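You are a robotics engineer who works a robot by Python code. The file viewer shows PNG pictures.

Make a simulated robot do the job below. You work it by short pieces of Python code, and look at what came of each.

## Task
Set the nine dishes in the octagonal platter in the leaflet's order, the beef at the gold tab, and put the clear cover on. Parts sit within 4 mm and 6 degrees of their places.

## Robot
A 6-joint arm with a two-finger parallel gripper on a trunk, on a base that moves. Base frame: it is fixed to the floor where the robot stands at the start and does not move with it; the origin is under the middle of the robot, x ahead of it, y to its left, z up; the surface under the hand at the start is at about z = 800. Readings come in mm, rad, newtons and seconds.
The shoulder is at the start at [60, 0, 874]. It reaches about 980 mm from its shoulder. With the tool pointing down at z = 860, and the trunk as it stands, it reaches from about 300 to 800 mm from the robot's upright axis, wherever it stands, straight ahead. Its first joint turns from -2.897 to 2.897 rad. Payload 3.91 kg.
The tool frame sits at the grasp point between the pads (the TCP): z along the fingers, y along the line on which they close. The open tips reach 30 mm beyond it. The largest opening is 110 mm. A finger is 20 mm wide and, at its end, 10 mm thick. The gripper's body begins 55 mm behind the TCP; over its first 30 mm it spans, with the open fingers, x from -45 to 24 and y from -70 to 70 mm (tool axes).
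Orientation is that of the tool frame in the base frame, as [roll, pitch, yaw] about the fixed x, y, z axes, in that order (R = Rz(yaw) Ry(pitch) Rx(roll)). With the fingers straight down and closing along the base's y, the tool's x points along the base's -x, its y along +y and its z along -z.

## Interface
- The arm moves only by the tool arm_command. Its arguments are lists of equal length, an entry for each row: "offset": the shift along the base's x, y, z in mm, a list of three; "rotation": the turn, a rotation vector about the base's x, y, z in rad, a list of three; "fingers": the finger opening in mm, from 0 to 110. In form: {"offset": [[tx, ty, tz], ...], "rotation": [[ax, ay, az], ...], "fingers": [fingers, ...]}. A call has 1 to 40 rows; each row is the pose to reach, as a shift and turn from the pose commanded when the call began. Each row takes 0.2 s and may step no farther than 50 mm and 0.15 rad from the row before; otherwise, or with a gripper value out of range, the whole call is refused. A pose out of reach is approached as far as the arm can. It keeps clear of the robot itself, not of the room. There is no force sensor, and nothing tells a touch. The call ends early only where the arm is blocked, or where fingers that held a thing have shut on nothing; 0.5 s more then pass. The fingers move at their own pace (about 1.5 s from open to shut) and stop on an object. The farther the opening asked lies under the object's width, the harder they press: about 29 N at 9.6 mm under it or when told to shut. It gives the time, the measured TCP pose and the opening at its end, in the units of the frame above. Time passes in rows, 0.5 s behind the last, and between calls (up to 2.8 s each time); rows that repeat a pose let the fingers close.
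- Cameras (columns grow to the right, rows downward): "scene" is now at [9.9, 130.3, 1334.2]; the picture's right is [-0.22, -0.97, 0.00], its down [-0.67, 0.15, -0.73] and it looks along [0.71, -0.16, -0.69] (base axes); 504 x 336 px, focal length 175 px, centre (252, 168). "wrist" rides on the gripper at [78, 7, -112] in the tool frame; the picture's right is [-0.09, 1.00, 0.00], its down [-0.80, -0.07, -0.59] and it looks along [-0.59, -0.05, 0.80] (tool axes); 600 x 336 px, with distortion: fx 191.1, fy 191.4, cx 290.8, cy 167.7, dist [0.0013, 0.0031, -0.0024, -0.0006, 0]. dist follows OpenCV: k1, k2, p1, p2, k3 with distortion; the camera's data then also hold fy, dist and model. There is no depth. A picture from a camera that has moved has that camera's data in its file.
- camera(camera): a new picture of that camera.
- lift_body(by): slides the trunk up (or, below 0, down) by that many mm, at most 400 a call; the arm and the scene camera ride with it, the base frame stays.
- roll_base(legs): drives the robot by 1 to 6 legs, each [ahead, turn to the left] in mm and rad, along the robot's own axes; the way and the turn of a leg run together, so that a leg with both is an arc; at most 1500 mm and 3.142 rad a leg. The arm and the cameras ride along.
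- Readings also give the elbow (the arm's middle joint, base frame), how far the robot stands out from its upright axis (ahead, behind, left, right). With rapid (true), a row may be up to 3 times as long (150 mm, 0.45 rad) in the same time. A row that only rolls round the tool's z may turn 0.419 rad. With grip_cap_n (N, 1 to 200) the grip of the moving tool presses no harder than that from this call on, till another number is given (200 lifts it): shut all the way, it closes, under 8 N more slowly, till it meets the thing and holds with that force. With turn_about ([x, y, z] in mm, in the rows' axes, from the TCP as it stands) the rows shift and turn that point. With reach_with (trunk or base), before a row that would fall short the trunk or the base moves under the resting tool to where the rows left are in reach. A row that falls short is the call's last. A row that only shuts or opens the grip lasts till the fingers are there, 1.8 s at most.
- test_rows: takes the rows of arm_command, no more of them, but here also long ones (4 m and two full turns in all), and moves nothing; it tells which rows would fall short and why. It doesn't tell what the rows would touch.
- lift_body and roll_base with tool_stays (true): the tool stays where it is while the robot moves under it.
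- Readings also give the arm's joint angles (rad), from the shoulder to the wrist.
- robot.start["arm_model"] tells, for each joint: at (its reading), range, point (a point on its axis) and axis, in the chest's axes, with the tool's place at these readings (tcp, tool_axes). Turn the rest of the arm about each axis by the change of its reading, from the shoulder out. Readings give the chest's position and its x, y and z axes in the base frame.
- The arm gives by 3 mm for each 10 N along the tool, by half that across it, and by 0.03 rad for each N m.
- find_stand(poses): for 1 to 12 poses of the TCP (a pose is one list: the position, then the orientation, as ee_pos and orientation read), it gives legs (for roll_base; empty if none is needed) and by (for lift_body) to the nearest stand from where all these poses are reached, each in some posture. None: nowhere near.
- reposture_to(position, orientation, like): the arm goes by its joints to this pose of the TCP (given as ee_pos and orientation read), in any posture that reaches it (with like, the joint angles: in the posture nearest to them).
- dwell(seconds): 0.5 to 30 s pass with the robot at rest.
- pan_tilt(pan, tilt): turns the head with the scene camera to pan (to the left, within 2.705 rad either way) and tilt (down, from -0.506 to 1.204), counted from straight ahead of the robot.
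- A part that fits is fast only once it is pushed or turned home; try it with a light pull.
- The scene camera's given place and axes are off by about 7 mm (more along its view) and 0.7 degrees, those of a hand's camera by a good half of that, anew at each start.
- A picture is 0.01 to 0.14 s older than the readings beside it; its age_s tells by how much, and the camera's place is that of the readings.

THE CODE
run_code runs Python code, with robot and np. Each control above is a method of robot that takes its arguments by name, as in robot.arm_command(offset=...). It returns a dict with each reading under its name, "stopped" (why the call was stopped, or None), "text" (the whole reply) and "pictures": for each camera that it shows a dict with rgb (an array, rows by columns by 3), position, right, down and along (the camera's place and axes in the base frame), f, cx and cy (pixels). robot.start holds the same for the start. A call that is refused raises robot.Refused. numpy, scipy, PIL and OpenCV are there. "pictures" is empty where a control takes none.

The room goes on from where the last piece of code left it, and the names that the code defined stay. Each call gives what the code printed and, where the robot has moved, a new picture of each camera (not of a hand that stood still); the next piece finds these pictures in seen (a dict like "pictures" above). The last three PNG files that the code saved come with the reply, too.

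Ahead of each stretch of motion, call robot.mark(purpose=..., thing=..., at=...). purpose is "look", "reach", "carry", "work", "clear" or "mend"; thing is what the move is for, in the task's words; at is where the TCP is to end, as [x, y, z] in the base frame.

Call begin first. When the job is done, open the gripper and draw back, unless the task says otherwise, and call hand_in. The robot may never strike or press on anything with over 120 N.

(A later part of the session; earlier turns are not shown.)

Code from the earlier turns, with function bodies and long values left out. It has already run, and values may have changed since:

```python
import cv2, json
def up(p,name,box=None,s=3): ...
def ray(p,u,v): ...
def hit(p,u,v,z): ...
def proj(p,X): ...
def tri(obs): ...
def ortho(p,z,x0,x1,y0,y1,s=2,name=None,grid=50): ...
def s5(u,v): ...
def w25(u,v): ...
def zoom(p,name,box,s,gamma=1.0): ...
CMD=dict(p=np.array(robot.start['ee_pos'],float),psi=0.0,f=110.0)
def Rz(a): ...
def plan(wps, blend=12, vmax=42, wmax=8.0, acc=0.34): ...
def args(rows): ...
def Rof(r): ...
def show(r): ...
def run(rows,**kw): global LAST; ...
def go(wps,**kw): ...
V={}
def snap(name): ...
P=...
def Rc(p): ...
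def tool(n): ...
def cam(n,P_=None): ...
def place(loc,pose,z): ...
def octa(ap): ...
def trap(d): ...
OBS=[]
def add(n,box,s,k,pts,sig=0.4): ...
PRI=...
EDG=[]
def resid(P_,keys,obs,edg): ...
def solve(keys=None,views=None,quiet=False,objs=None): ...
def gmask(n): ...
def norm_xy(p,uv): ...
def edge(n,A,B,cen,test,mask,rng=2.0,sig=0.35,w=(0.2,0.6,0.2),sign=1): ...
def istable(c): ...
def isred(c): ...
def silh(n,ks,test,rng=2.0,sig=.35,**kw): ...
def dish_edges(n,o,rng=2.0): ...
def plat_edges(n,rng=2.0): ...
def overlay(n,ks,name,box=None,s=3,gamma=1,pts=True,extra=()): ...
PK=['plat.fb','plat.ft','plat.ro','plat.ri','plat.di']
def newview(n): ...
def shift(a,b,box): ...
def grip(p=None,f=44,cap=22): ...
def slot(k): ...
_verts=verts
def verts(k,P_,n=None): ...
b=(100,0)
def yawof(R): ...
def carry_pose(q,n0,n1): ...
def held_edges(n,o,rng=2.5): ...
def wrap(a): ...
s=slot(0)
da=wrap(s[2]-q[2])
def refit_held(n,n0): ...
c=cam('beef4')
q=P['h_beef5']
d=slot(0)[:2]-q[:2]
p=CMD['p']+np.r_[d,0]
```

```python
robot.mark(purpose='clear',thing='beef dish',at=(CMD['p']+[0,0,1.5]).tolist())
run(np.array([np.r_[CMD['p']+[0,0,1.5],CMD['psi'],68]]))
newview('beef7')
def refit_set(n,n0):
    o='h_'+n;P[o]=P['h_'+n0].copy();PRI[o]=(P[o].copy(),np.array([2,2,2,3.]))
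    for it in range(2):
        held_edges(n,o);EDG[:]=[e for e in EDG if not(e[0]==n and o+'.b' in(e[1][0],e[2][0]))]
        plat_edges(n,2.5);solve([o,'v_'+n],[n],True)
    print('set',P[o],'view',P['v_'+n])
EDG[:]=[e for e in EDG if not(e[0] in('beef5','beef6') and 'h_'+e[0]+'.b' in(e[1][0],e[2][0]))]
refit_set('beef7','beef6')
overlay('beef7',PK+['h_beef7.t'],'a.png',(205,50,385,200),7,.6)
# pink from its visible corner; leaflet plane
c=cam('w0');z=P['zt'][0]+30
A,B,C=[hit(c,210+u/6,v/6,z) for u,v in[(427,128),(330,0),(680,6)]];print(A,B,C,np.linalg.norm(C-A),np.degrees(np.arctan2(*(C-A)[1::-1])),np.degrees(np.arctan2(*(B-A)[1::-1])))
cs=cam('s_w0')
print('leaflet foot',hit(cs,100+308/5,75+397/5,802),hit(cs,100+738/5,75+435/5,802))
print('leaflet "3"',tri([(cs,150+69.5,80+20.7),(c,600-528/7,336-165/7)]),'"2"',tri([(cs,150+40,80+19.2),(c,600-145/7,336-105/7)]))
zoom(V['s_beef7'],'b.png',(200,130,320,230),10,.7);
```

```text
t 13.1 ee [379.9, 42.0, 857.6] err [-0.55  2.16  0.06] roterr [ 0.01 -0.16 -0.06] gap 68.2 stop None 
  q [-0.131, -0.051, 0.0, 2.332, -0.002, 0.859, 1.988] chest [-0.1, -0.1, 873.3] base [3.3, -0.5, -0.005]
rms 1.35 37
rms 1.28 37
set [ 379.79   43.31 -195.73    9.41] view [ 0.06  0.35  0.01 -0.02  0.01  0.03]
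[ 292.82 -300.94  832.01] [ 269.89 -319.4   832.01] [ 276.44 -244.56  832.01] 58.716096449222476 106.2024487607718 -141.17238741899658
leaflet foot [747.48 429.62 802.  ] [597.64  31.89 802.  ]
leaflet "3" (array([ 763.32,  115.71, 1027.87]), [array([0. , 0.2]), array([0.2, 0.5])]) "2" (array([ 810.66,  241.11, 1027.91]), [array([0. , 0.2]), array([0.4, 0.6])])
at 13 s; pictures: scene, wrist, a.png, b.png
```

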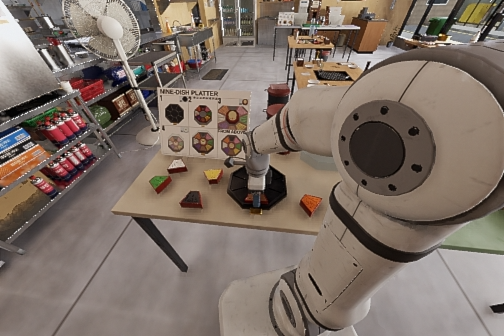

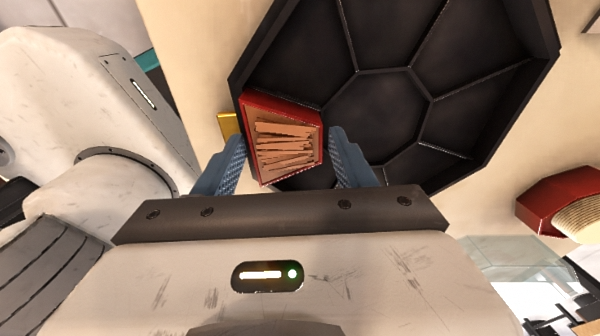

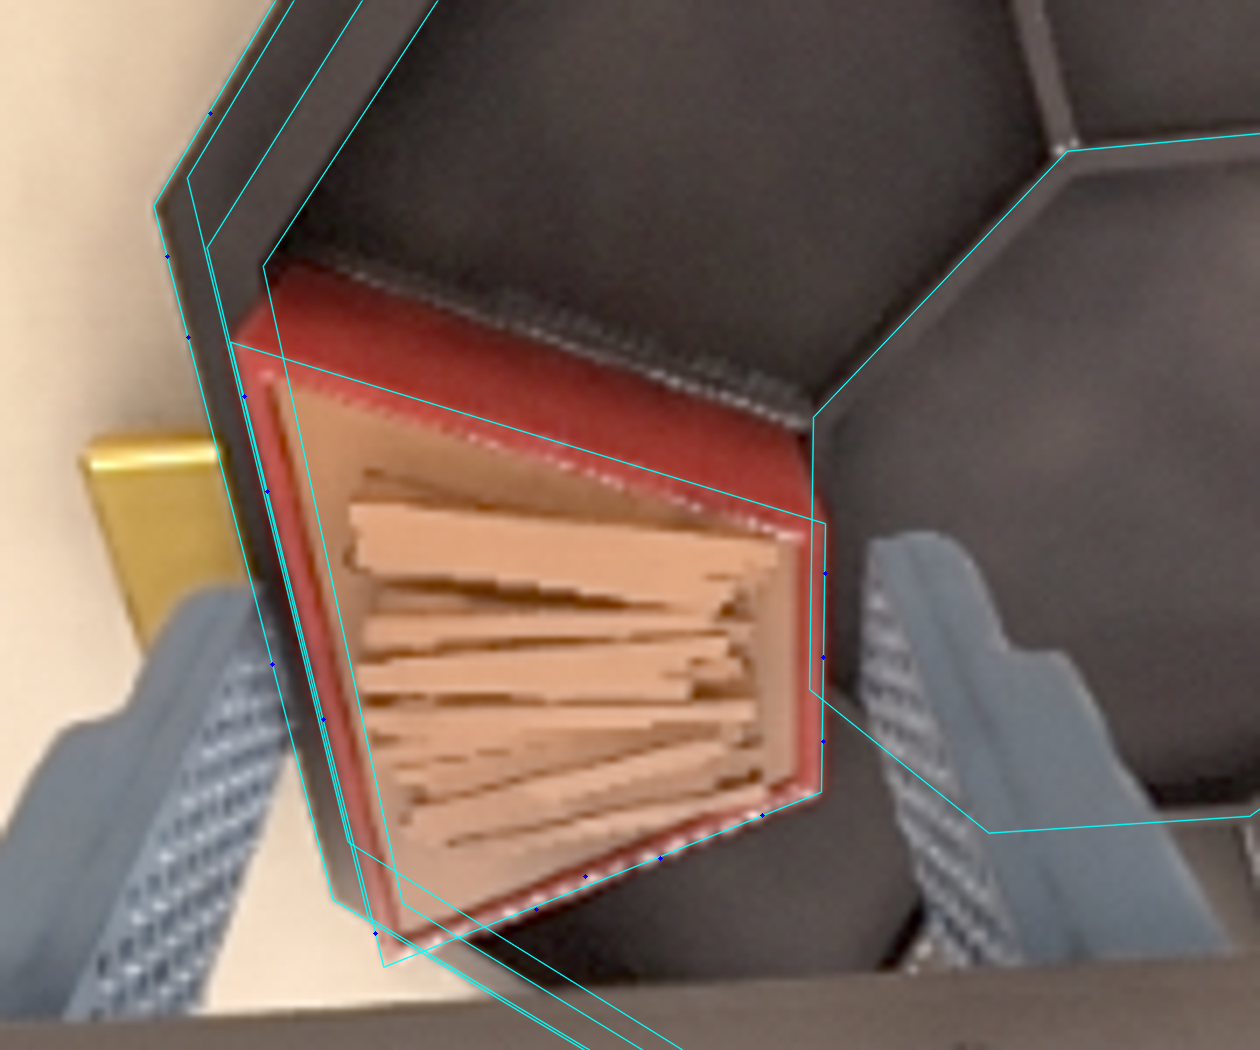

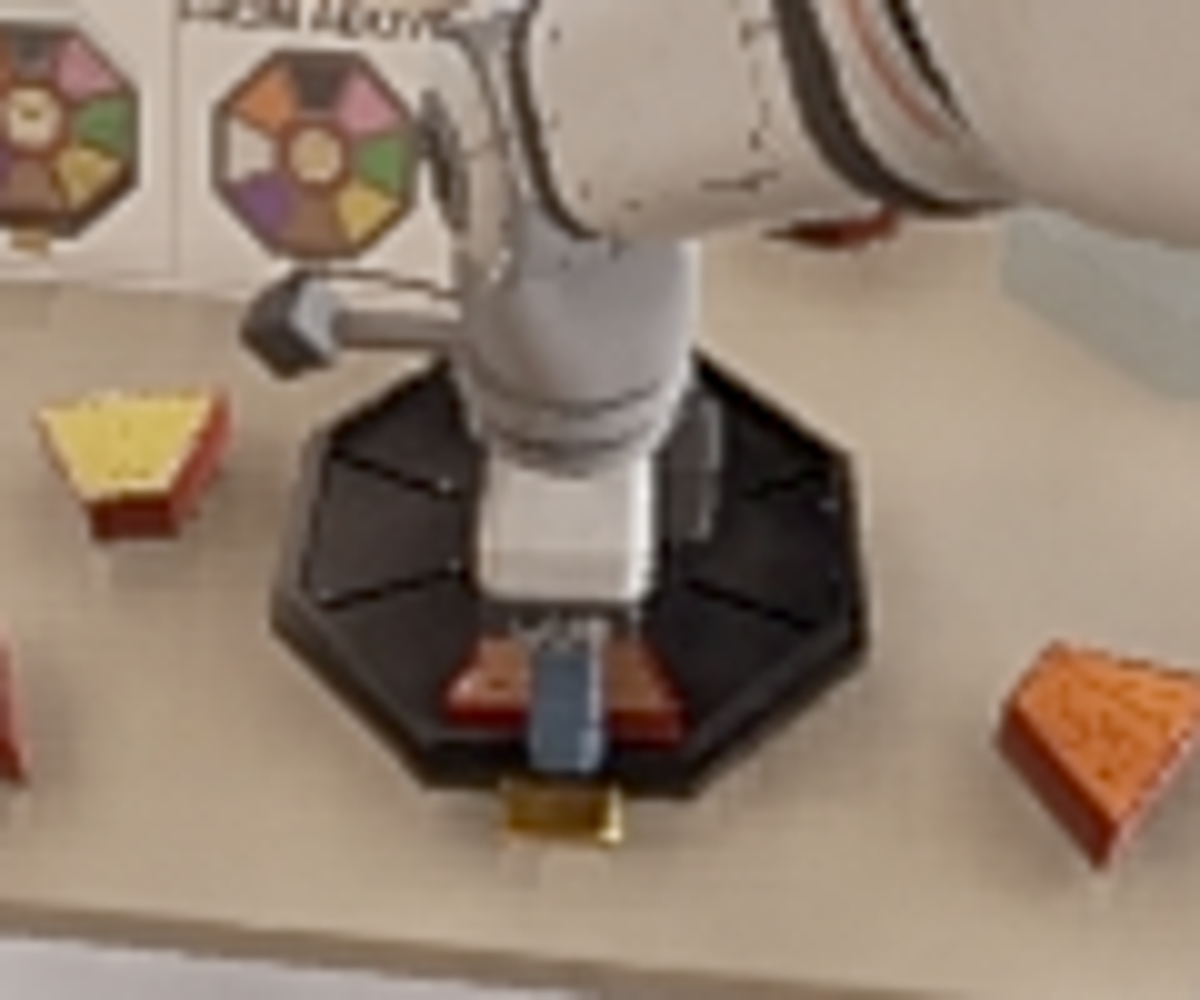

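```python
P['pink']=np.array([262.9,-289.7,128.8])
ORDER=['beef','yellow','green','pink','black','orange','white','purple']
def az(p): return np.degrees(np.arctan2(p[1],p[0]-60))
st={CMD['psi']:(0,[])}
for k in range(1,8):
    o=ORDER[k];s=slot(k);new={}
    for ps,(cost,path) in st.items():
        for m in range(-4,4):
            a=P[o][2]+90+180*m
            if abs(a-az(P[o]))>165: continue
            for j in range(-3,3):
                b_=a+s[2]-P[o][2]+360*j
                if abs(b_-az(s))>165: continue
                cc=cost+abs(a-ps)+abs(b_-a);key=round(b_,1)
                if key not in new or cc<new[key][0]: new[key]=(cc,path+[(o,round(float(a),1),float(key))])
    st=new
for k,v in st.items(): print(k,v)
best=min(st.values())[1];PS={o:(a,b_) for o,a,b_ in best}
OFF=np.array([-0.1,1.6,1.3])   # tool(camera) minus command
ZG=850.5
def near(a,ref,m=180): return ref+(a-ref+m/2)%m-m/2
def approach(o):
    q=P[o];psi=near(q[2]+90,PS[o][0]);xy=q[:2]-OFF[:2]
    robot.mark(purpose='reach',thing=o+' dish',at=[xy[0],xy[1],ZG])
    go([(np.r_[CMD['p'][:2],893],CMD['psi'],CMD['f'],25),(np.r_[xy,897],psi,74),(np.r_[xy,880],psi,74,22)])
    n=o+'1';newview(n)
    overlay(n,[o+'.t',o+'.b'],'a.png',(180,30,420,200),5)
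approach('yellow')
```

```text
29.0 (np.float64(1420.283459923339), [('yellow', 85.7, -61.0), ('green', -34.9, -16.0), ('pink', -141.2, 29.0), ('black', 75.8, -106.0), ('orange', -53.1, 119.0), ('white', 90.0, -16.0), ('purple', -69.7, 29.0)])
-151.0 (np.float64(1655.4586479635393), [('yellow', 85.7, -61.0), ('green', -34.9, -16.0), ('pink', -141.2, 29.0), ('black', 75.8, -106.0), ('orange', -53.1, 119.0), ('white', 90.0, -16.0), ('purple', 110.3, -151.0)])
t 19.3 ee [522.5, 190.4, 880.0] err [-0.98  2.39  0.  ] roterr [-0.18 -0.14 -0.08] gap 74.3 stop None 
  q [-0.391, 0.323, 0.0, 1.78, -0.003, 1.04, -1.101] chest [-0.2, -0.1, 873.4] base [3.3, -0.5, -0.005]
at 19 s; pictures: scene, wrist, a.png
```

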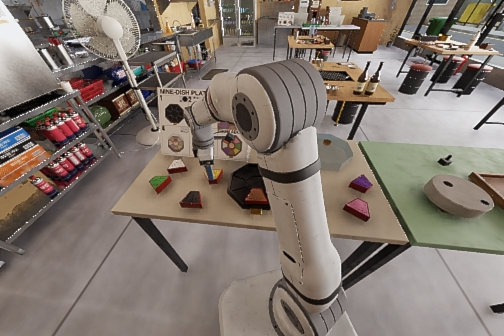

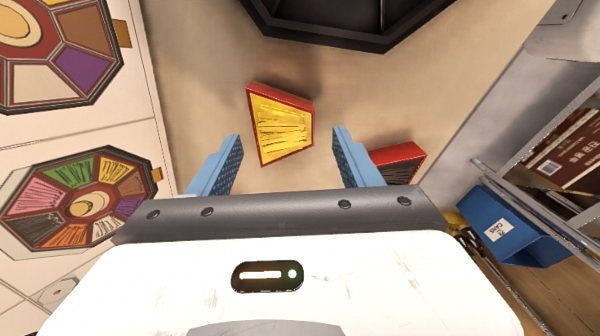

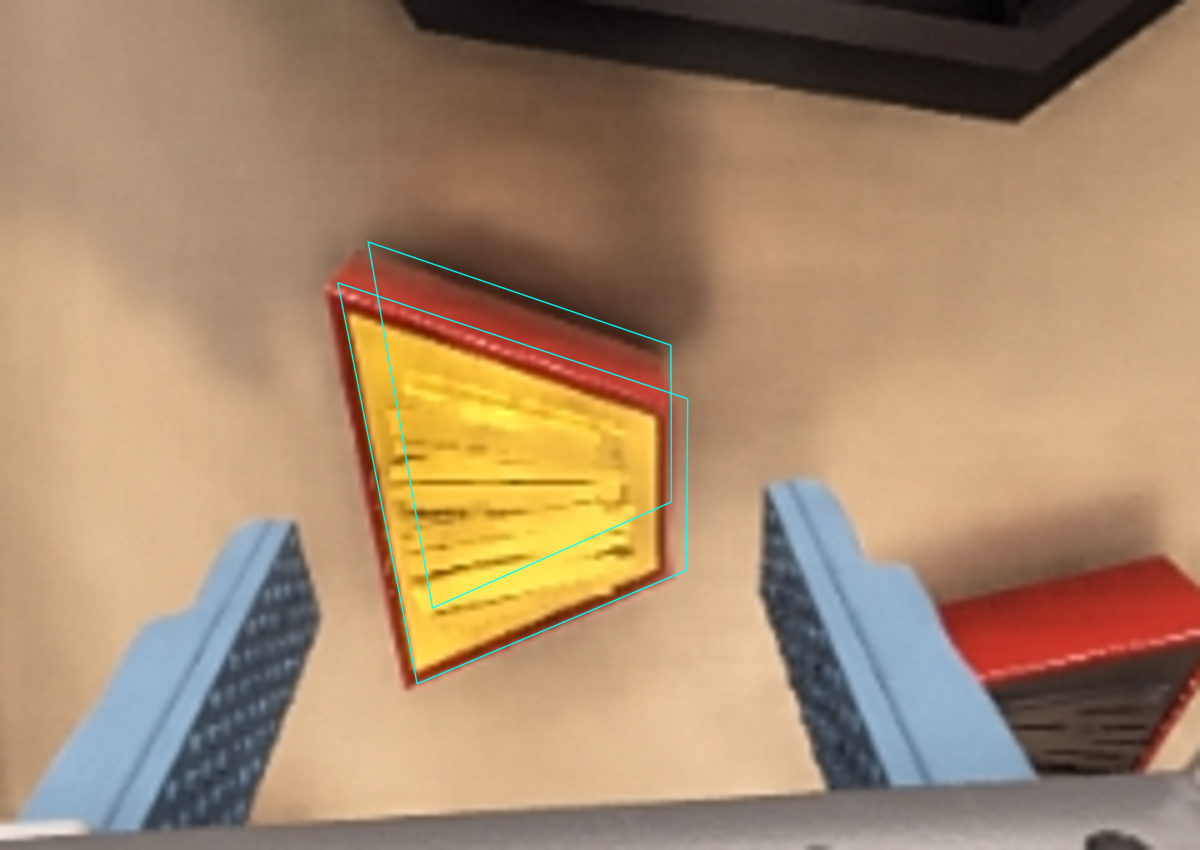

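```python
def inner_edges(n,o,rng=4):
    silh(n,[o+'.t',o+'.b'],lambda i,out:isred(i) and istable(out),rng)
def fit_dish(n,o):
    for rng in(4.5,2.5,2):
        dish_edges(n,o,rng);solve([o],[n],True,objs=[o])
    print(o,P[o],len([e for e in EDG if e[0]==n and e[1][0].startswith(o)]),'edges')
def istable(c): return c[0]>60 and c[0]>c[1]>c[2] and c[1]/c[0]>0.70 and c[2]/c[0]>0.48 and c[2]/c[0]<0.9
add('yellow1',(180,30),5,'yellow.t',[(324,288),(407,691),(674,402),(674,574)],.6);add('yellow1',(180,30),5,'yellow.b',[(355,248)],.7)
fit_dish('yellow1','yellow');plat_edges('yellow1',3);dish_edges('yellow1','black',3)
for o in('pink','purple'): dish_edges('s_yellow1',o,1.5)
solve()
overlay('yellow1',PK+['yellow.t','yellow.b','black.t','black.b'],'a.png',(200,0,470,200),5)
overlay('s_yellow1',PK+['pink.t','pink.b','purple.t','purple.b','cov.t','cov.b','h_beef7.t'],'b.png',(220,120,390,230),8)
print({k:P[k] for k in P if k.startswith('v_')})
```

```text
rms 0.8 21
rms 0.73 23
rms 0.75 23
yellow [525.89 190.66  -4.51] 5 edges
rms 0.99 846
wm [ 2.91  1.23  4.03  0.27  0.2  -0.52] +- [0.26 0.65 0.99 0.05 0.06 0.07]
sm [-4.41  3.31 -8.02 -0.2  -0.72  0.29] +- [1.91 2.28 1.22 0.18 0.15 0.07]
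zt [802.19] +- [1.13]
dish [55.02 38.93 16.51 29.71] +- [0.1  0.09 0.08 0.17]
beef [ 393.72 -232.63  -47.19] +- [0.27 0.19 0.14]
orange [ 316.05 -134.31  216.71] +- [0.22 0.23 0.14]
purple [ 350.91 -371.54   20.1 ] +- [0.41 0.36 0.18]
yellow [524.94 190.3   -4.64] +- [0.33 0.39 0.24]
green [540.26 405.27 234.93] +- [1.16 0.99 1.42]
black [426.28 267.43 165.13] +- [0.5  0.46 0.52]
white [625.92 336.73 179.87] +- [0.62 0.75 0.61]
plat [450.89  22.54 163.76] +- [0.21 0.19 0.09]
pfl [113.38  14.14] +- [0.21 0.37]
prim [106.06 101.16  22.52] +- [0.35 0.26 0.41]
pdiv [44.05 11.85] +- [0.19 0.44]
cov [ 567.01 -329.77   25.47] +- [1.1  0.55 0.2 ]
covd [110.67  46.16] +- [0.67 0.88]
tab [131.99  19.83   8.19] +- [0.59 0.87 0.87]
fing [ 0.39  9.37 29.86] +- [0.27 0.22 0.96]
h_beef3 [ 394.08 -232.52  -47.24   -0.26] +- [0.35 0.29 0.21 0.24]
h_beef4 [ 382.4    44.89 -196.35   31.6 ] +- [0.23 0.28 0.22 0.3 ]
h_beef5 [ 380.77   41.5  -196.11   14.04] +- [0.3  0.43 0.2  0.38]
h_beef6 [ 379.84   43.53 -196.14    8.46] +- [0.31 0.44 0.22 0.38]
h_beef7 [ 380.22   43.78 -195.93    9.38] +- [0.24 0.38 0.21 0.38]
pink [ 260.83 -290.42  127.51] +- [0.73 0.77 1.19]
{'v_w0': array([-0.51,  0.4 , -0.26, -0.05, -0.02,  0.01]), 'v_beef1': array([-0.44,  0.12,  0.07,  0.  , -0.03,  0.07]), 'v_beef2': array([ 0.28,  0.06,  0.21, -0.04,  0.02, -0.03]), 'v_beef3': array([-0.15, -0.38, -0.01,  0.02, -0.06, -0.07]), 'v_beef4': array([ 0.18, -0.29,  0.16,  0.03,  0.01, -0.  ]), 'v_beef5': array([ 0.06, -0.22, -0.31,  0.04,  0.02, -0.02]), 'v_beef6': array([ 0.2 ,  0.28,  0.29, -0.01,  0.01, -0.03]), 'v_beef7': array([-0.04,  0.07, -0.  , -0.01, -0.  ,  0.04]), 'v_yellow1': array([ 0.25, -0.03, -0.15,  0.01,  0.08,  0.02])}
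at 19 s; pictures: a.png, b.png
```

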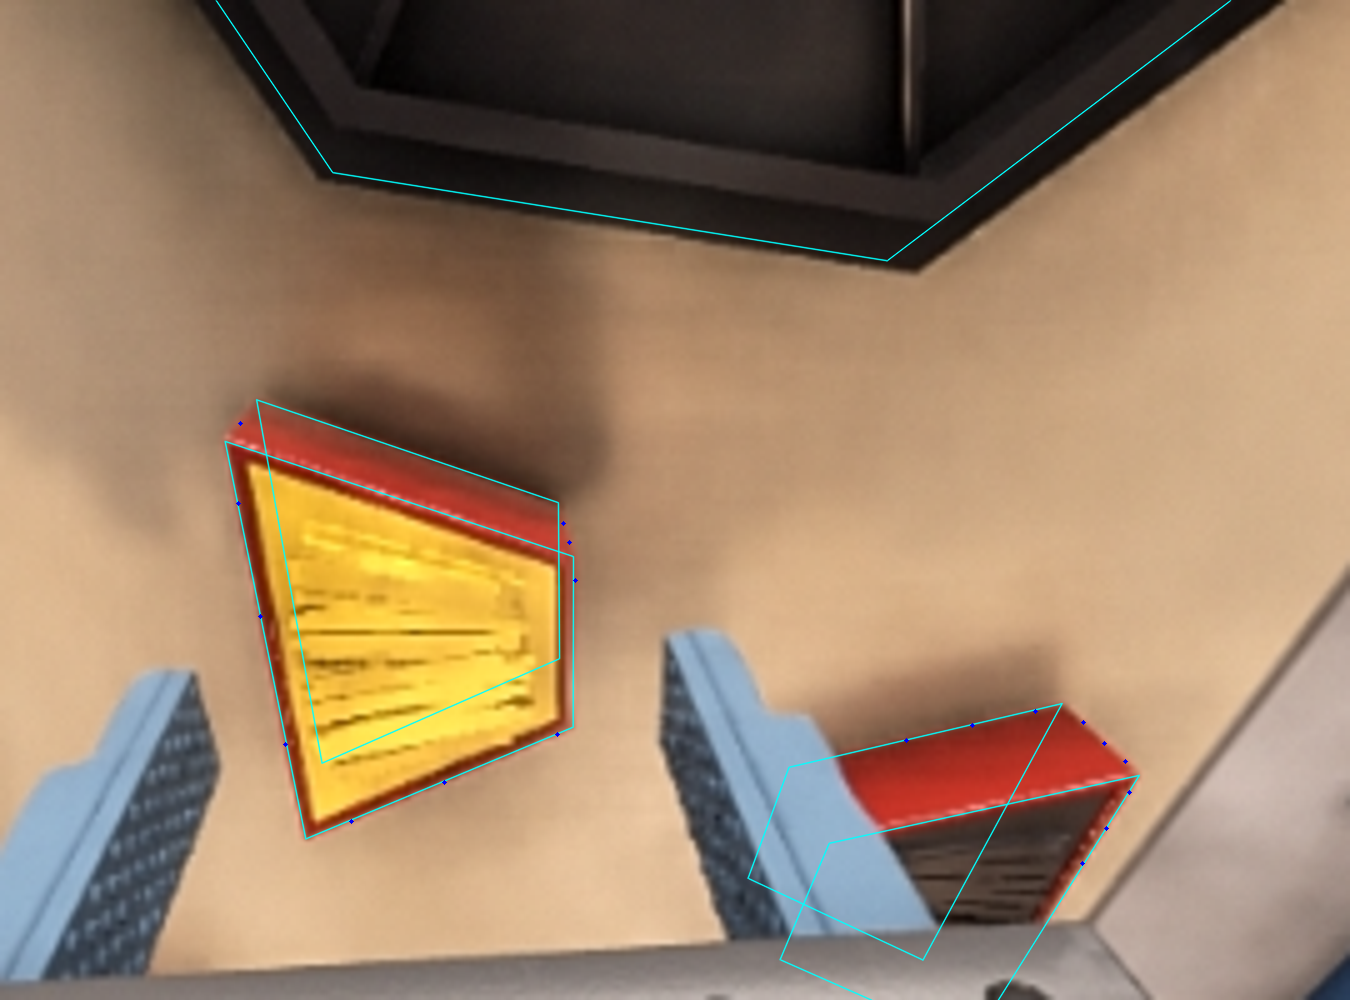

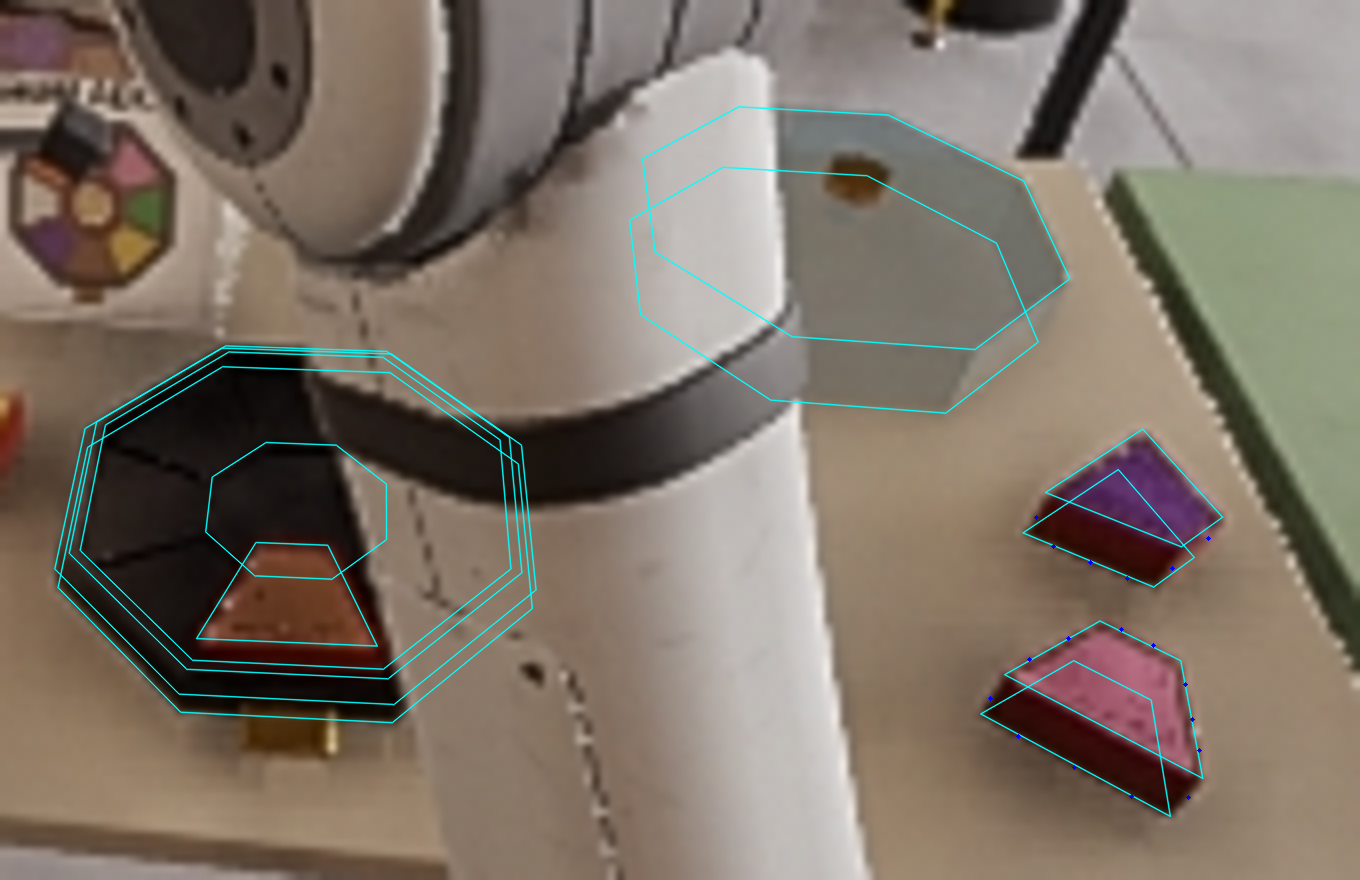

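```python
add('yellow1',(200,0),5,'plat.ft',[(319,178),(917,273)],.6);add('yellow1',(200,0),5,'plat.ri',[(358,88),(917,176)],.7)
fit_dish('yellow1','yellow')
ZT=850.8 # tool height at the grasp
def pick(o):
    n=o+'1';t,R=tool(n);q=P[o];psi=CMD['psi']+near(q[2]-yawof(R),0)
    xy=CMD['p'][:2]+q[:2]-t[:2];z=ZT-OFF[2];print('corr',q[:2]-t[:2],psi-CMD['psi'],'off',t-CMD['p'])
    robot.mark(purpose='reach',thing=o+' dish',at=[xy[0],xy[1],z])
    rows=plan([(np.r_[xy,z+18],psi,72,20),(np.r_[xy,z],psi,68,20)])
    r=run(np.vstack([rows,np.r_[xy,z,psi,44]]),grip_cap_n=22)
    assert 52<r['finger_gap']<57
    n=o+'3';newview(n);h='h_'+n;P[h]=np.r_[q,0];PRI[h]=(P[h].copy(),np.array([5,5,5,.2]));fit_dish(n,h)
    t,R=tool(n);print('in hand',R.T@(np.r_[P[h][:2],P['zt'][0]+20]-t),near(P[h][2]-yawof(R),0))
def carry(o):
    k=ORDER.index(o);s=slot(k);n=o+'3';q=P['h_'+n];t,R=tool(n);z0=CMD['p'][2]
    psi=near(CMD['psi']+s[2]-q[2],PS[o][1],360)
    xy=s[:2]-(Rz(psi-CMD['psi'])[:2,:2]@(q[:2]-t[:2]))-OFF[:2]
    rows=plan([(np.r_[CMD['p'][:2],898],CMD['psi'],44,28),(np.r_[xy,915],psi,44),(np.r_[xy,z0+27],psi,44,18)])
    tr=robot.test_rows(**args(rows[:40]))['text'];print(len(rows),tr);assert 'every row' in tr
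    robot.mark(purpose='carry',thing=o+' dish',at=[xy[0],xy[1],z0+8]);run(rows)
    newview(o+'4');refit_held(o+'4',n);print('slot',s,'off',tool(o+'4')[0]-CMD['p'])
    overlay(o+'4',PK+['h_'+o+'4.t','h_'+o+'4.b'],'a.png',(20,0,580,200),2.8,.6)
pick('yellow');carry('yellow')
```

```text
rms 0.74 23
rms 1.17 24
rms 0.71 23
yellow [524.95 190.32  -4.67] 5 edges
corr [ 1.65 -0.03] -0.3263087294634772 off [-0.19  2.33  1.2 ]
t 21.5 ee [524.6, 189.2, 849.8] err [-0.53  1.21  0.3 ] roterr [-0.18 -0.08  0.25] gap 55.3 stop None 
  q [-0.387, 0.361, 0.0, 1.813, -0.005, 0.969, -1.103] chest [-0.1, -0.1, 873.4] base [3.3, -0.5, -0.005]
rms 1.78 13
rms 1.91 13
rms 1.93 13
h_yellow3 [525.05 190.77  -4.54  -0.14] 4 edges
in hand [ 0.03  0.81 27.86] -0.08386462713525589
25 every row is in reach
t 26.9 ee [387.3, -13.3, 877.4] err [0.88 1.34 0.9 ] roterr [ 0.02 -0.03 -0.14] gap 55.4 stop None 
  q [0.042, -0.072, 0.0, 2.29, 0.0, 0.922, 1.028] chest [-0.1, -0.1, 873.4] base [3.3, -0.5, -0.005]
pred [ 386.17  -13.82 -151.51   27.75]
rms 1.11 39
rms 1.03 40
fit [ 387.03  -13.87 -151.43   27.46] view [ 0.72 -0.25 -0.26  0.06  0.09  0.01]
slot [386.98 -12.53 208.76] off [-0.98  0.44  1.44]
at 27 s; pictures: scene, wrist, a.png
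```

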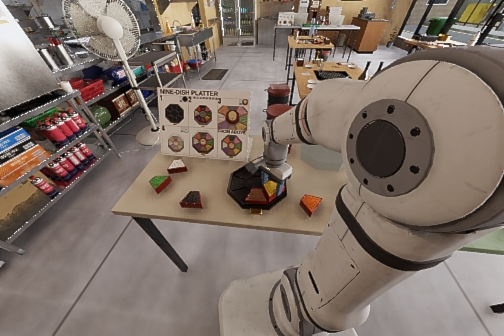

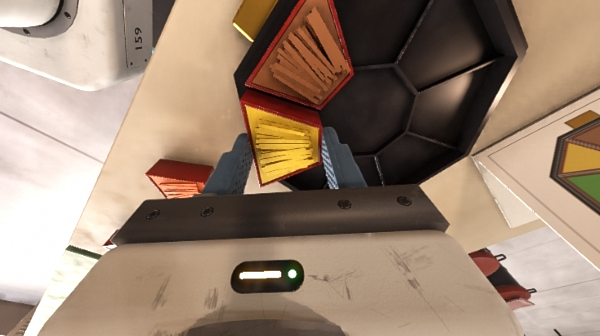

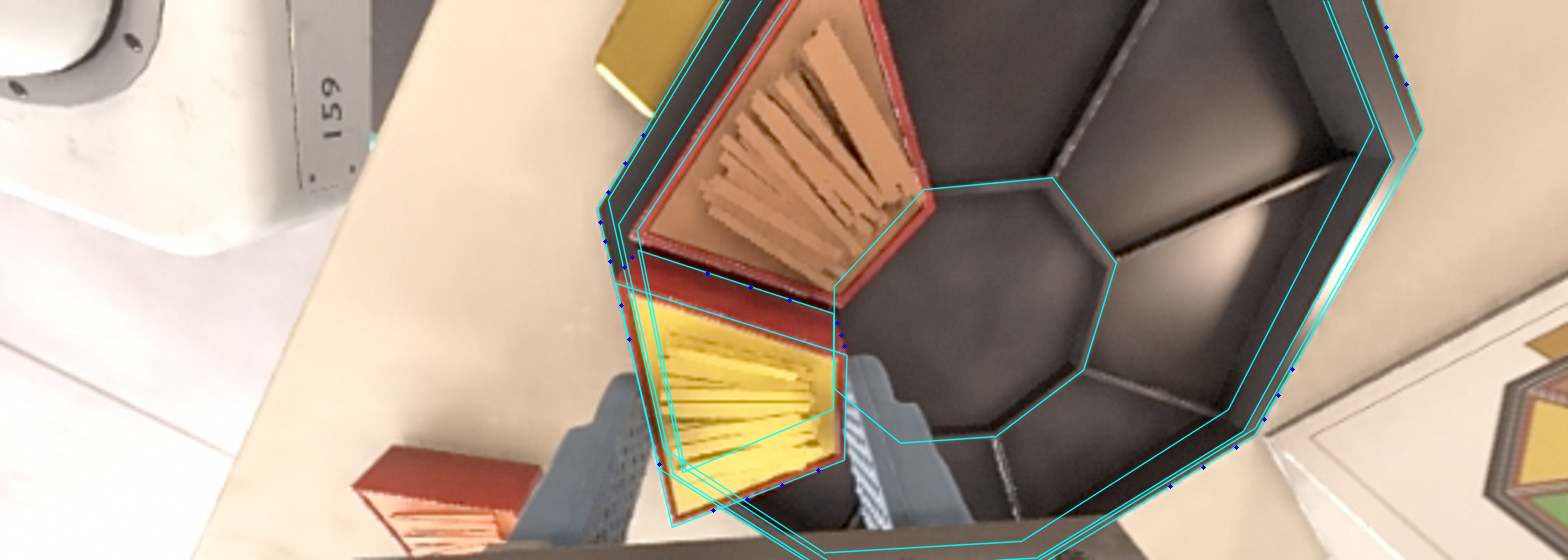

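```python
def refit_held(n,n0,bottom=False):
    o='h_'+n;P[o]=carry_pose(P['h_'+n0],n0,n)
    for it in range(2): plat_edges(n,2.5);solve(['v_'+n],[n],True,objs=['plat'])
    dv=cam(n)['position']-cam(n,dict(P,**{'v_'+n:np.zeros(6)}))['position'];dv0=cam(n0)['position']-cam(n0,dict(P,**{'v_'+n0:np.zeros(6)}))['position']
    dv=dv-tool(n)[1]@tool(n0)[1].T@dv0
    P[o]=P[o]+[dv[0],dv[1],0,dv[2]]
    PRI[o]=(P[o].copy(),np.array([.6,.6,.4,.3]));print('pred',P[o])
    for it in range(2):
        held_edges(n,o)
        if not bottom: EDG[:]=[e for e in EDG if not(e[0]==n and o+'.b'==e[1][0]==e[2][0])]
        solve([o],[n],True,objs=[o])
    print('fit',P[o],'view',P['v_'+n])
def setdown(o):
    k=ORDER.index(o);s=slot(k);q=P['h_'+o+'4'];d=s[:2]-q[:2];da=wrap(s[2]-q[2]);print('corr',d,da)
    assert np.linalg.norm(d)<4 and abs(da)<1.5
    p=CMD['p']+np.r_[d,0];psi=CMD['psi']+da;dz=q[3]-7.8
    robot.mark(purpose='carry',thing=o+' dish',at=(p-[0,0,dz]).tolist())
    run(np.array([np.r_[p-[0,0,dz*f],psi,44] for f in(0.1,0.35,0.65,0.88,1)]))
    newview(o+'6');refit_held(o+'6',o+'4');q=P['h_'+o+'6'];print('rest',q[:2]-s[:2],q[3])
    assert q[3]<9.6 and np.linalg.norm(q[:2]-s[:2])<2.2
    robot.mark(purpose='clear',thing=o+' dish',at=CMD['p'].tolist())
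    run(np.array([np.r_[CMD['p'],psi,68]]))
    newview(o+'7');refit_set(o+'7',o+'6');print('slot',s)
    overlay(o+'7',PK+['h_'+x+'7.t' for x in ORDER[:k+1]],'b.png',(20,0,580,200),2.8,.6,pts=False)
setdown('yellow')
```

```text
corr [-0.04  1.34] 0.18358184521650855
t 28.2 ee [385.6, -12.0, 858.6] err [-0.78  1.3   1.76] roterr [-0.13 -0.11 -0.21] gap 55.4 stop None 
  q [0.035, -0.045, 0.0, 2.321, -0.002, 0.864, 1.035] chest [-0.2, -0.2, 873.5] base [3.3, -0.5, -0.005]
rms 0.6 18
rms 0.56 21
pred [ 386.02  -11.7  -151.3     8.72]
rms 0.9 12
rms 1.03 12
fit [ 385.94  -11.49 -150.8     9.07] view [ 0.44 -0.21 -0.33  0.03  0.08  0.02]
rest [-1.04  1.05] 9.070103417234188
t 29.0 ee [387.2, -11.7, 858.1] err [0.82 1.6  1.26] roterr [-0.07  0.   -0.21] gap 68.2 stop None 
  q [0.035, -0.044, 0.0, 2.323, 0.0, 0.862, 1.035] chest [-0.2, -0.1, 873.4] base [3.3, -0.5, -0.005]
rms 0.8 32
rms 0.79 35
set [ 385.9   -11.65 -150.59    8.44] view [ 0.64  0.2  -0.39 -0.01  0.14  0.03]
slot [386.98 -12.53 208.76]
at 29 s; pictures: scene, wrist, b.png
```

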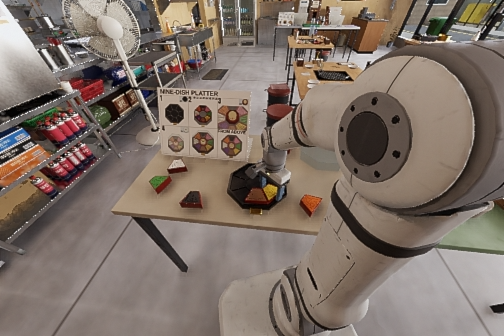

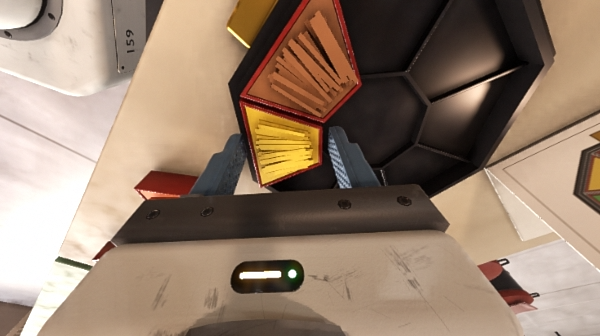

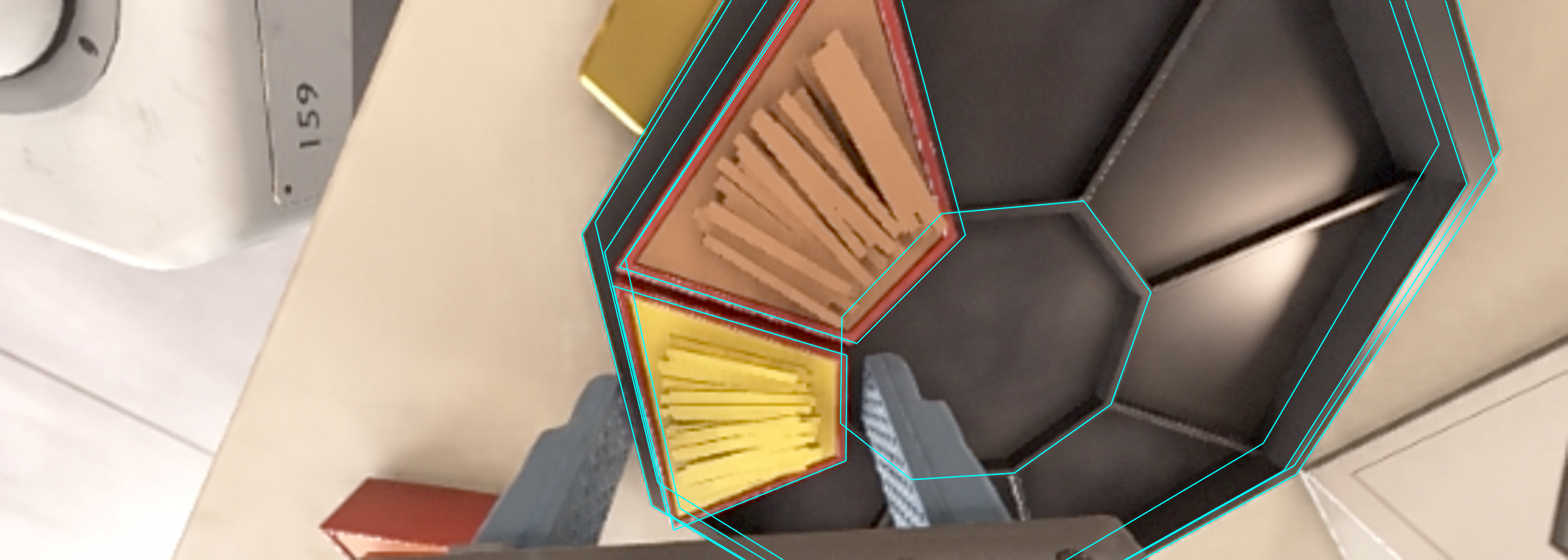

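```python
def approach(o):
    q=P[o];psi=near(q[2]+90,PS[o][0]);xy=q[:2]-OFF[:2]
    rows=plan([(np.r_[CMD['p'][:2],893],CMD['psi'],CMD['f'],25),(np.r_[xy,897],psi,74),(np.r_[xy,878],psi,74,22)])
    tr=robot.test_rows(**args(rows[:40]))['text'];print(len(rows),tr);assert 'every row' in tr
    robot.mark(purpose='reach',thing=o+' dish',at=[xy[0],xy[1],ZG]);run(rows)
    n=o+'1';newview(n);print('before',P[o]);fit_dish(n,o)
    overlay(n,[o+'.t',o+'.b'],'a.png',(180,30,420,200),4)
approach('green')
```

```text
16 every row is in reach
t 32.6 ee [538.7, 406.3, 878.0] err [-1.66  2.63  0.  ] roterr [-0.04  0.1  -0.03] gap 74.3 stop None 
  q [-0.703, 0.635, 0.0, 1.285, 0.002, 1.223, 1.316] chest [-0.1, -0.1, 873.4] base [3.3, -0.5, -0.005]
before [540.26 405.27 234.93]
rms 2.34 15
rms 3.04 18
rms 3.13 18
green [541.66 405.24 232.97] 6 edges
at 33 s; pictures: scene, wrist, a.png
```

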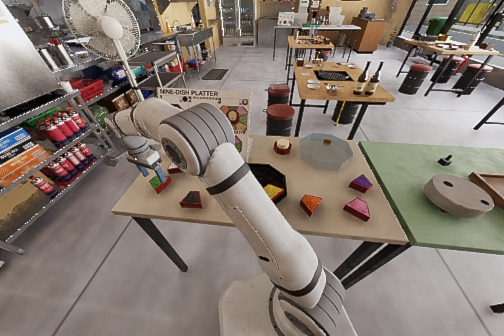

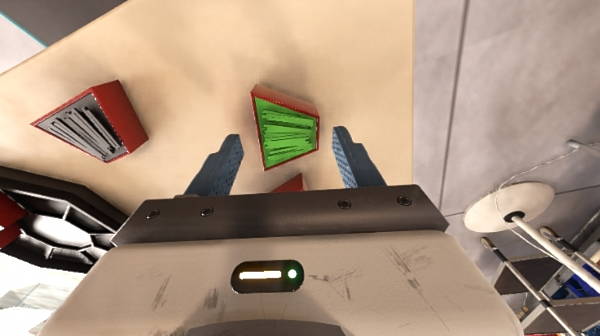

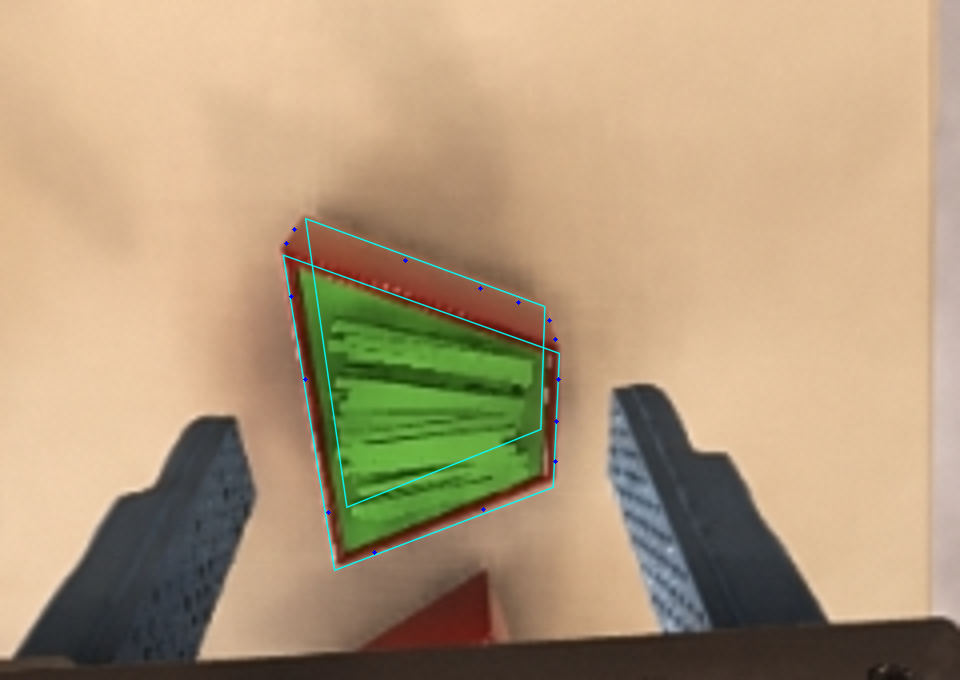

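```python
zoom(V['green1'],'a.png',(240,75,330,180),10,.9)
overlay('green1',['green.t','green.b'],'b.png',(240,75,330,180),10)
dish_edges('green1','black',3);overlay('green1',['black.t','black.b','white.b']+PK,'c.png',(0,60,330,260),4)
```

```text
at 33 s; pictures: a.png, b.png, c.png
```

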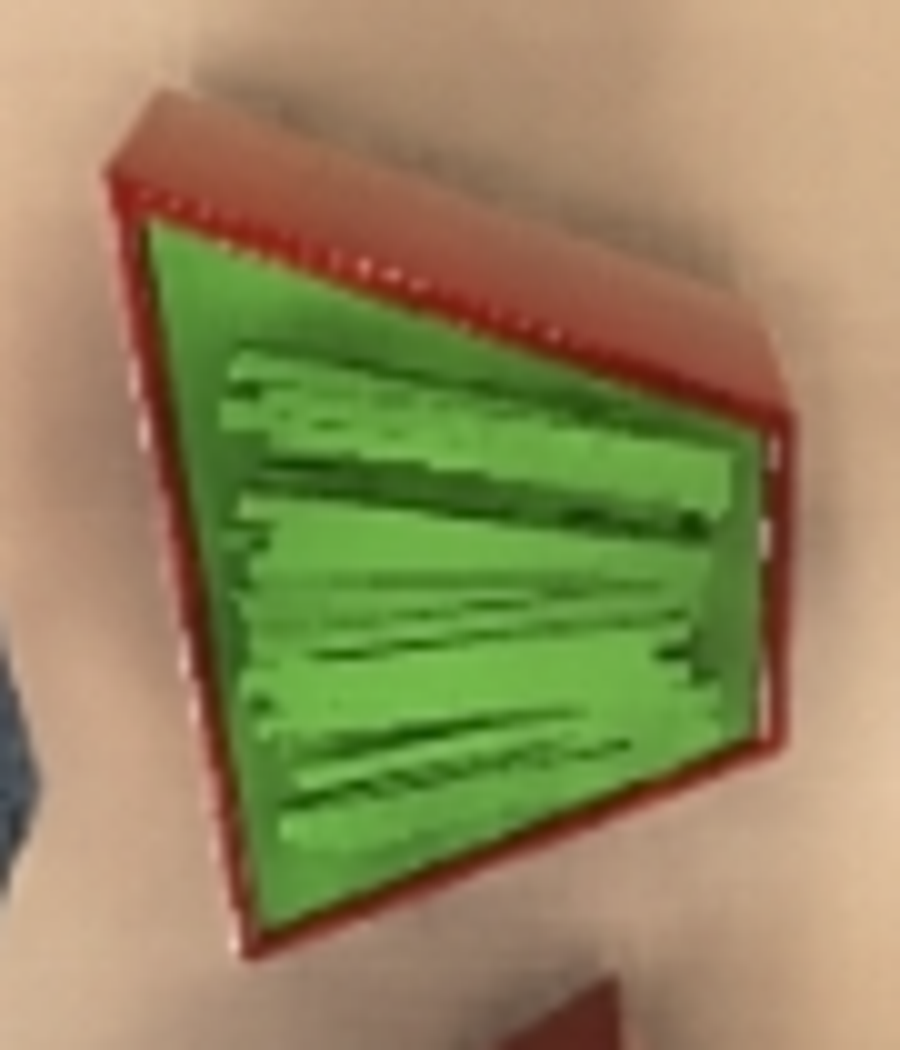

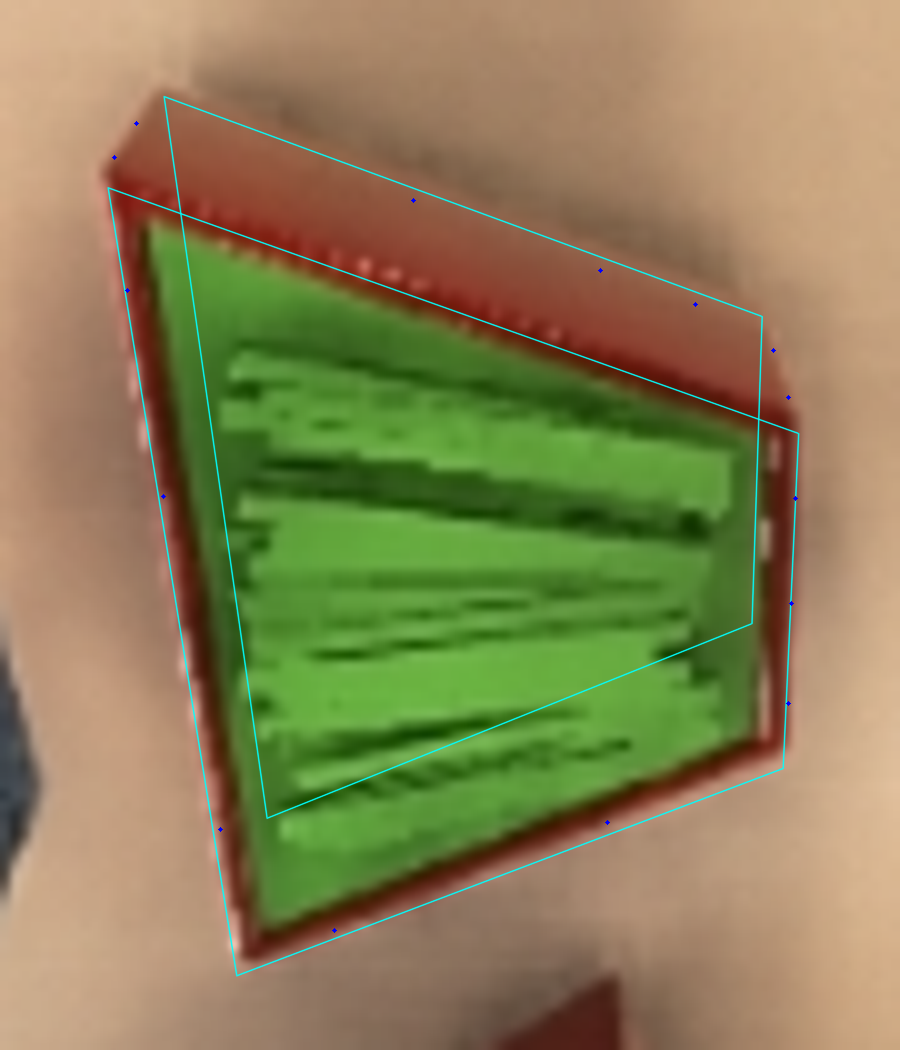

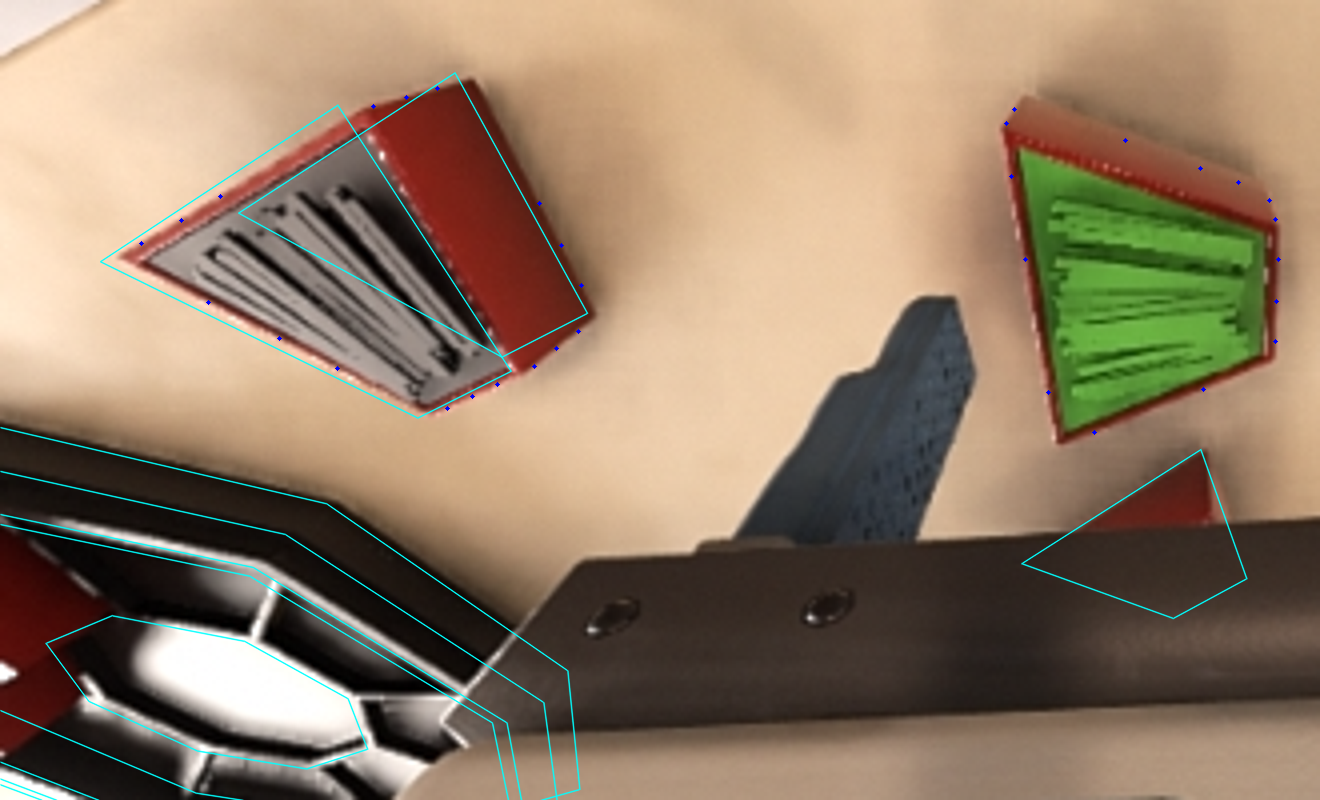

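```python
import time
P['wf']=np.zeros(4);PRI['wf']=(np.zeros(4),np.array([.5,.2,1.,1.]))
def cam(n,P_=None):
    P_=P_ or P
    p=V[n]; sc=n.startswith('s_'); m=(P_['sm'] if sc else P_['wm'])+P_.get('v_'+n,0)
    if 'Rc' not in p: p['Rc']=Rc(p)
    R=p['Rc']; R2=R@cv2.Rodrigues(np.radians(m[3:]))[0]
    q=dict(p); q.update(position=p['position']+R@m[:3],right=R2[:,0],down=R2[:,1],along=R2[:,2])
    if not sc:
        w=P_['wf'];s=1+w[0]/100;q.update(f=p['f']*s,fy=p['fy']*s,cx=p['cx']+w[2],cy=p['cy']+w[3],dist=p['dist']+[w[1]/100,0,0,0,0])
    return q
def fixxy(n,xy,P_):
    if n.startswith('s_'): return xy
    w=P_['wf'];xy=(xy-w[2:]/191.2)/(1+w[0]/100);return xy*(1-w[1]/100*(xy**2).sum(1,keepdims=True))
def resid(P_,keys,obs,edg):
    cs={};vs={};out=[];pv={};lc={}
    def gv(n,k):
        if n not in cs: cs[n]=cam(n,P_)
        if (n,k) not in vs: vs[n,k]=verts(k,P_,n)
        return cs[n],vs[n,k]
    def loc(n,k):
        if (n,k) not in lc: c,v=gv(n,k);lc[n,k]=((v-c['position'])@np.stack([c['right'],c['down'],c['along']],1)).tolist()
        return lc[n,k]
    for n,k,i,q,s in obs:
        if (n,k) not in pv: c,v=gv(n,k);pv[n,k]=proj(c,v)
        out.append((pv[n,k][i]-q)/s)
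    for n,(k1,i),(k2,j),xy,s in edg:
        a=loc(n,k1)[i];b=loc(n,k2)[j];l0=a[1]*b[2]-a[2]*b[1];l1=a[2]*b[0]-a[0]*b[2];l2=a[0]*b[1]-a[1]*b[0]
        xy=fixxy(n,xy,P_);out.append((xy[:,0]*l0+xy[:,1]*l1+l2)*(cs[n]['f']/s/(l0*l0+l1*l1)**.5))
    for k in keys:
        if k in PRI: out.append((P_[k]-PRI[k][0])/PRI[k][1])
        elif k.startswith('v_'): out.append(P_[k]/np.array([.45,.45,.45,.08,.08,.08]))
        else: out.append((P_[k]-P[k])/50)
    return np.concatenate(out)
def dish_edges(n,o,rng=2.0):
    silh(n,[o+'.t',o+'.b'],lambda i,out:isred(i) and istable(out) and i[1]<0.55*out[1],rng)
def fit_dish(n,o):
    for rng in(4.5,2.5,2):
        dish_edges(n,o,rng);EDG[:]=[e for e in EDG if not(e[0]==n and o+'.b'==e[1][0]==e[2][0])];solve([o],[n],True,objs=[o])
    print(o,P[o],len([e for e in EDG if e[0]==n and e[1][0].startswith(o)]),'edges')
add('green1',(240,75),10,'green.t',[(101,174),(243,966),(788,755),(800,416)],.45);add('green1',(240,75),10,'green.b',[(160,85),(757,302)],.7)
fit_dish('green1','green');fit_dish('green1','black');dish_edges('green1','black');plat_edges('green1',3)
for n in('yellow4','yellow7'): dish_edges(n,'orange',3)
STATIC=['plat','tab','cov','fing']+ORDER
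def glob():
    t=time.time();views={e[0] for e in EDG}|{o[0] for o in OBS};views={n for n in views if n[-1] not in '356'}
    solve([k for k in P if not k.startswith('h_') and not(k.startswith('v_') and k[2:] not in views)],views,objs=STATIC);print('took',time.time()-t)
    for n in sorted(views):
        if 'v_'+n in P: print(n,P['v_'+n])
glob()
overlay('green1',['black.t','black.b','white.b','green.t','green.b']+PK,'c.png',(0,60,330,260),4,pts=False)
```

```text
rms 0.89 26
rms 0.76 23
rms 0.78 23
green [540.68 406.26 233.48] 3 edges
rms 1.47 18
rms 1.5 18
rms 1.51 18
black [428.55 270.74 163.34] 5 edges
rms 0.92 821
wm [ 3.64  1.75  3.47  0.3   0.05 -0.53] +- [0.31 0.69 1.05 0.1  0.06 0.06]
sm [-5.15  4.17 -9.51 -0.1  -0.66  0.33] +- [1.68 2.26 1.23 0.18 0.13 0.06]
zt [802.42] +- [1.15]
dish [55.39 39.35 16.5  29.16] +- [0.09 0.08 0.09 0.15]
beef [ 393.76 -232.88  -47.31] +- [0.3  0.22 0.14]
orange [ 315.67 -134.06  216.58] +- [0.28 0.25 0.16]
purple [ 350.49 -372.77   20.09] +- [0.41 0.38 0.18]
yellow [525.29 190.54  -4.91] +- [0.32 0.34 0.24]
green [540.89 405.73 233.54] +- [0.49 0.47 0.2 ]
black [426.79 267.72 163.73] +- [0.36 0.36 0.15]
white [626.64 337.34 179.77] +- [0.58 0.71 0.6 ]
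plat [450.98  22.3  163.71] +- [0.24 0.21 0.08]
pfl [113.61  14.78] +- [0.16 0.3 ]
prim [106.99 101.73  22.23] +- [0.33 0.22 0.35]
pdiv [44.19 12.07] +- [0.19 0.4 ]
cov [ 567.83 -330.94   25.36] +- [1.11 0.58 0.2 ]
covd [111.34  46.51] +- [0.68 0.87]
tab [132.38  19.86   8.49] +- [0.57 0.86 0.84]
fing [ 0.66  9.44 29.88] +- [0.27 0.22 0.96]
pink [ 260.32 -290.98  127.4 ] +- [0.75 0.8  1.22]
wf [-0.37 -0.13  0.24 -0.06] +- [0.22 0.07 0.29 0.37]
took 16.149199724197388
beef1 [-0.66 -0.07  0.2   0.05  0.    0.07]
beef2 [ 0.04 -0.53  0.38 -0.03 -0.01 -0.04]
beef4 [ 0.14 -0.21  0.4   0.03  0.01  0.  ]
beef7 [-0.1   0.08  0.21 -0.02 -0.01  0.01]
green1 [-0.33  0.27 -0.4   0.05  0.   -0.02]
w0 [-0.52  0.3  -0.24 -0.08 -0.07  0.02]
yellow1 [ 0.13 -0.16  0.06  0.03 -0.01  0.13]
yellow4 [ 0.84 -0.09 -0.18  0.01  0.03 -0.09]
yellow7 [ 0.82  0.44 -0.39 -0.04  0.05 -0.11]
at 33 s; pictures: c.png
```

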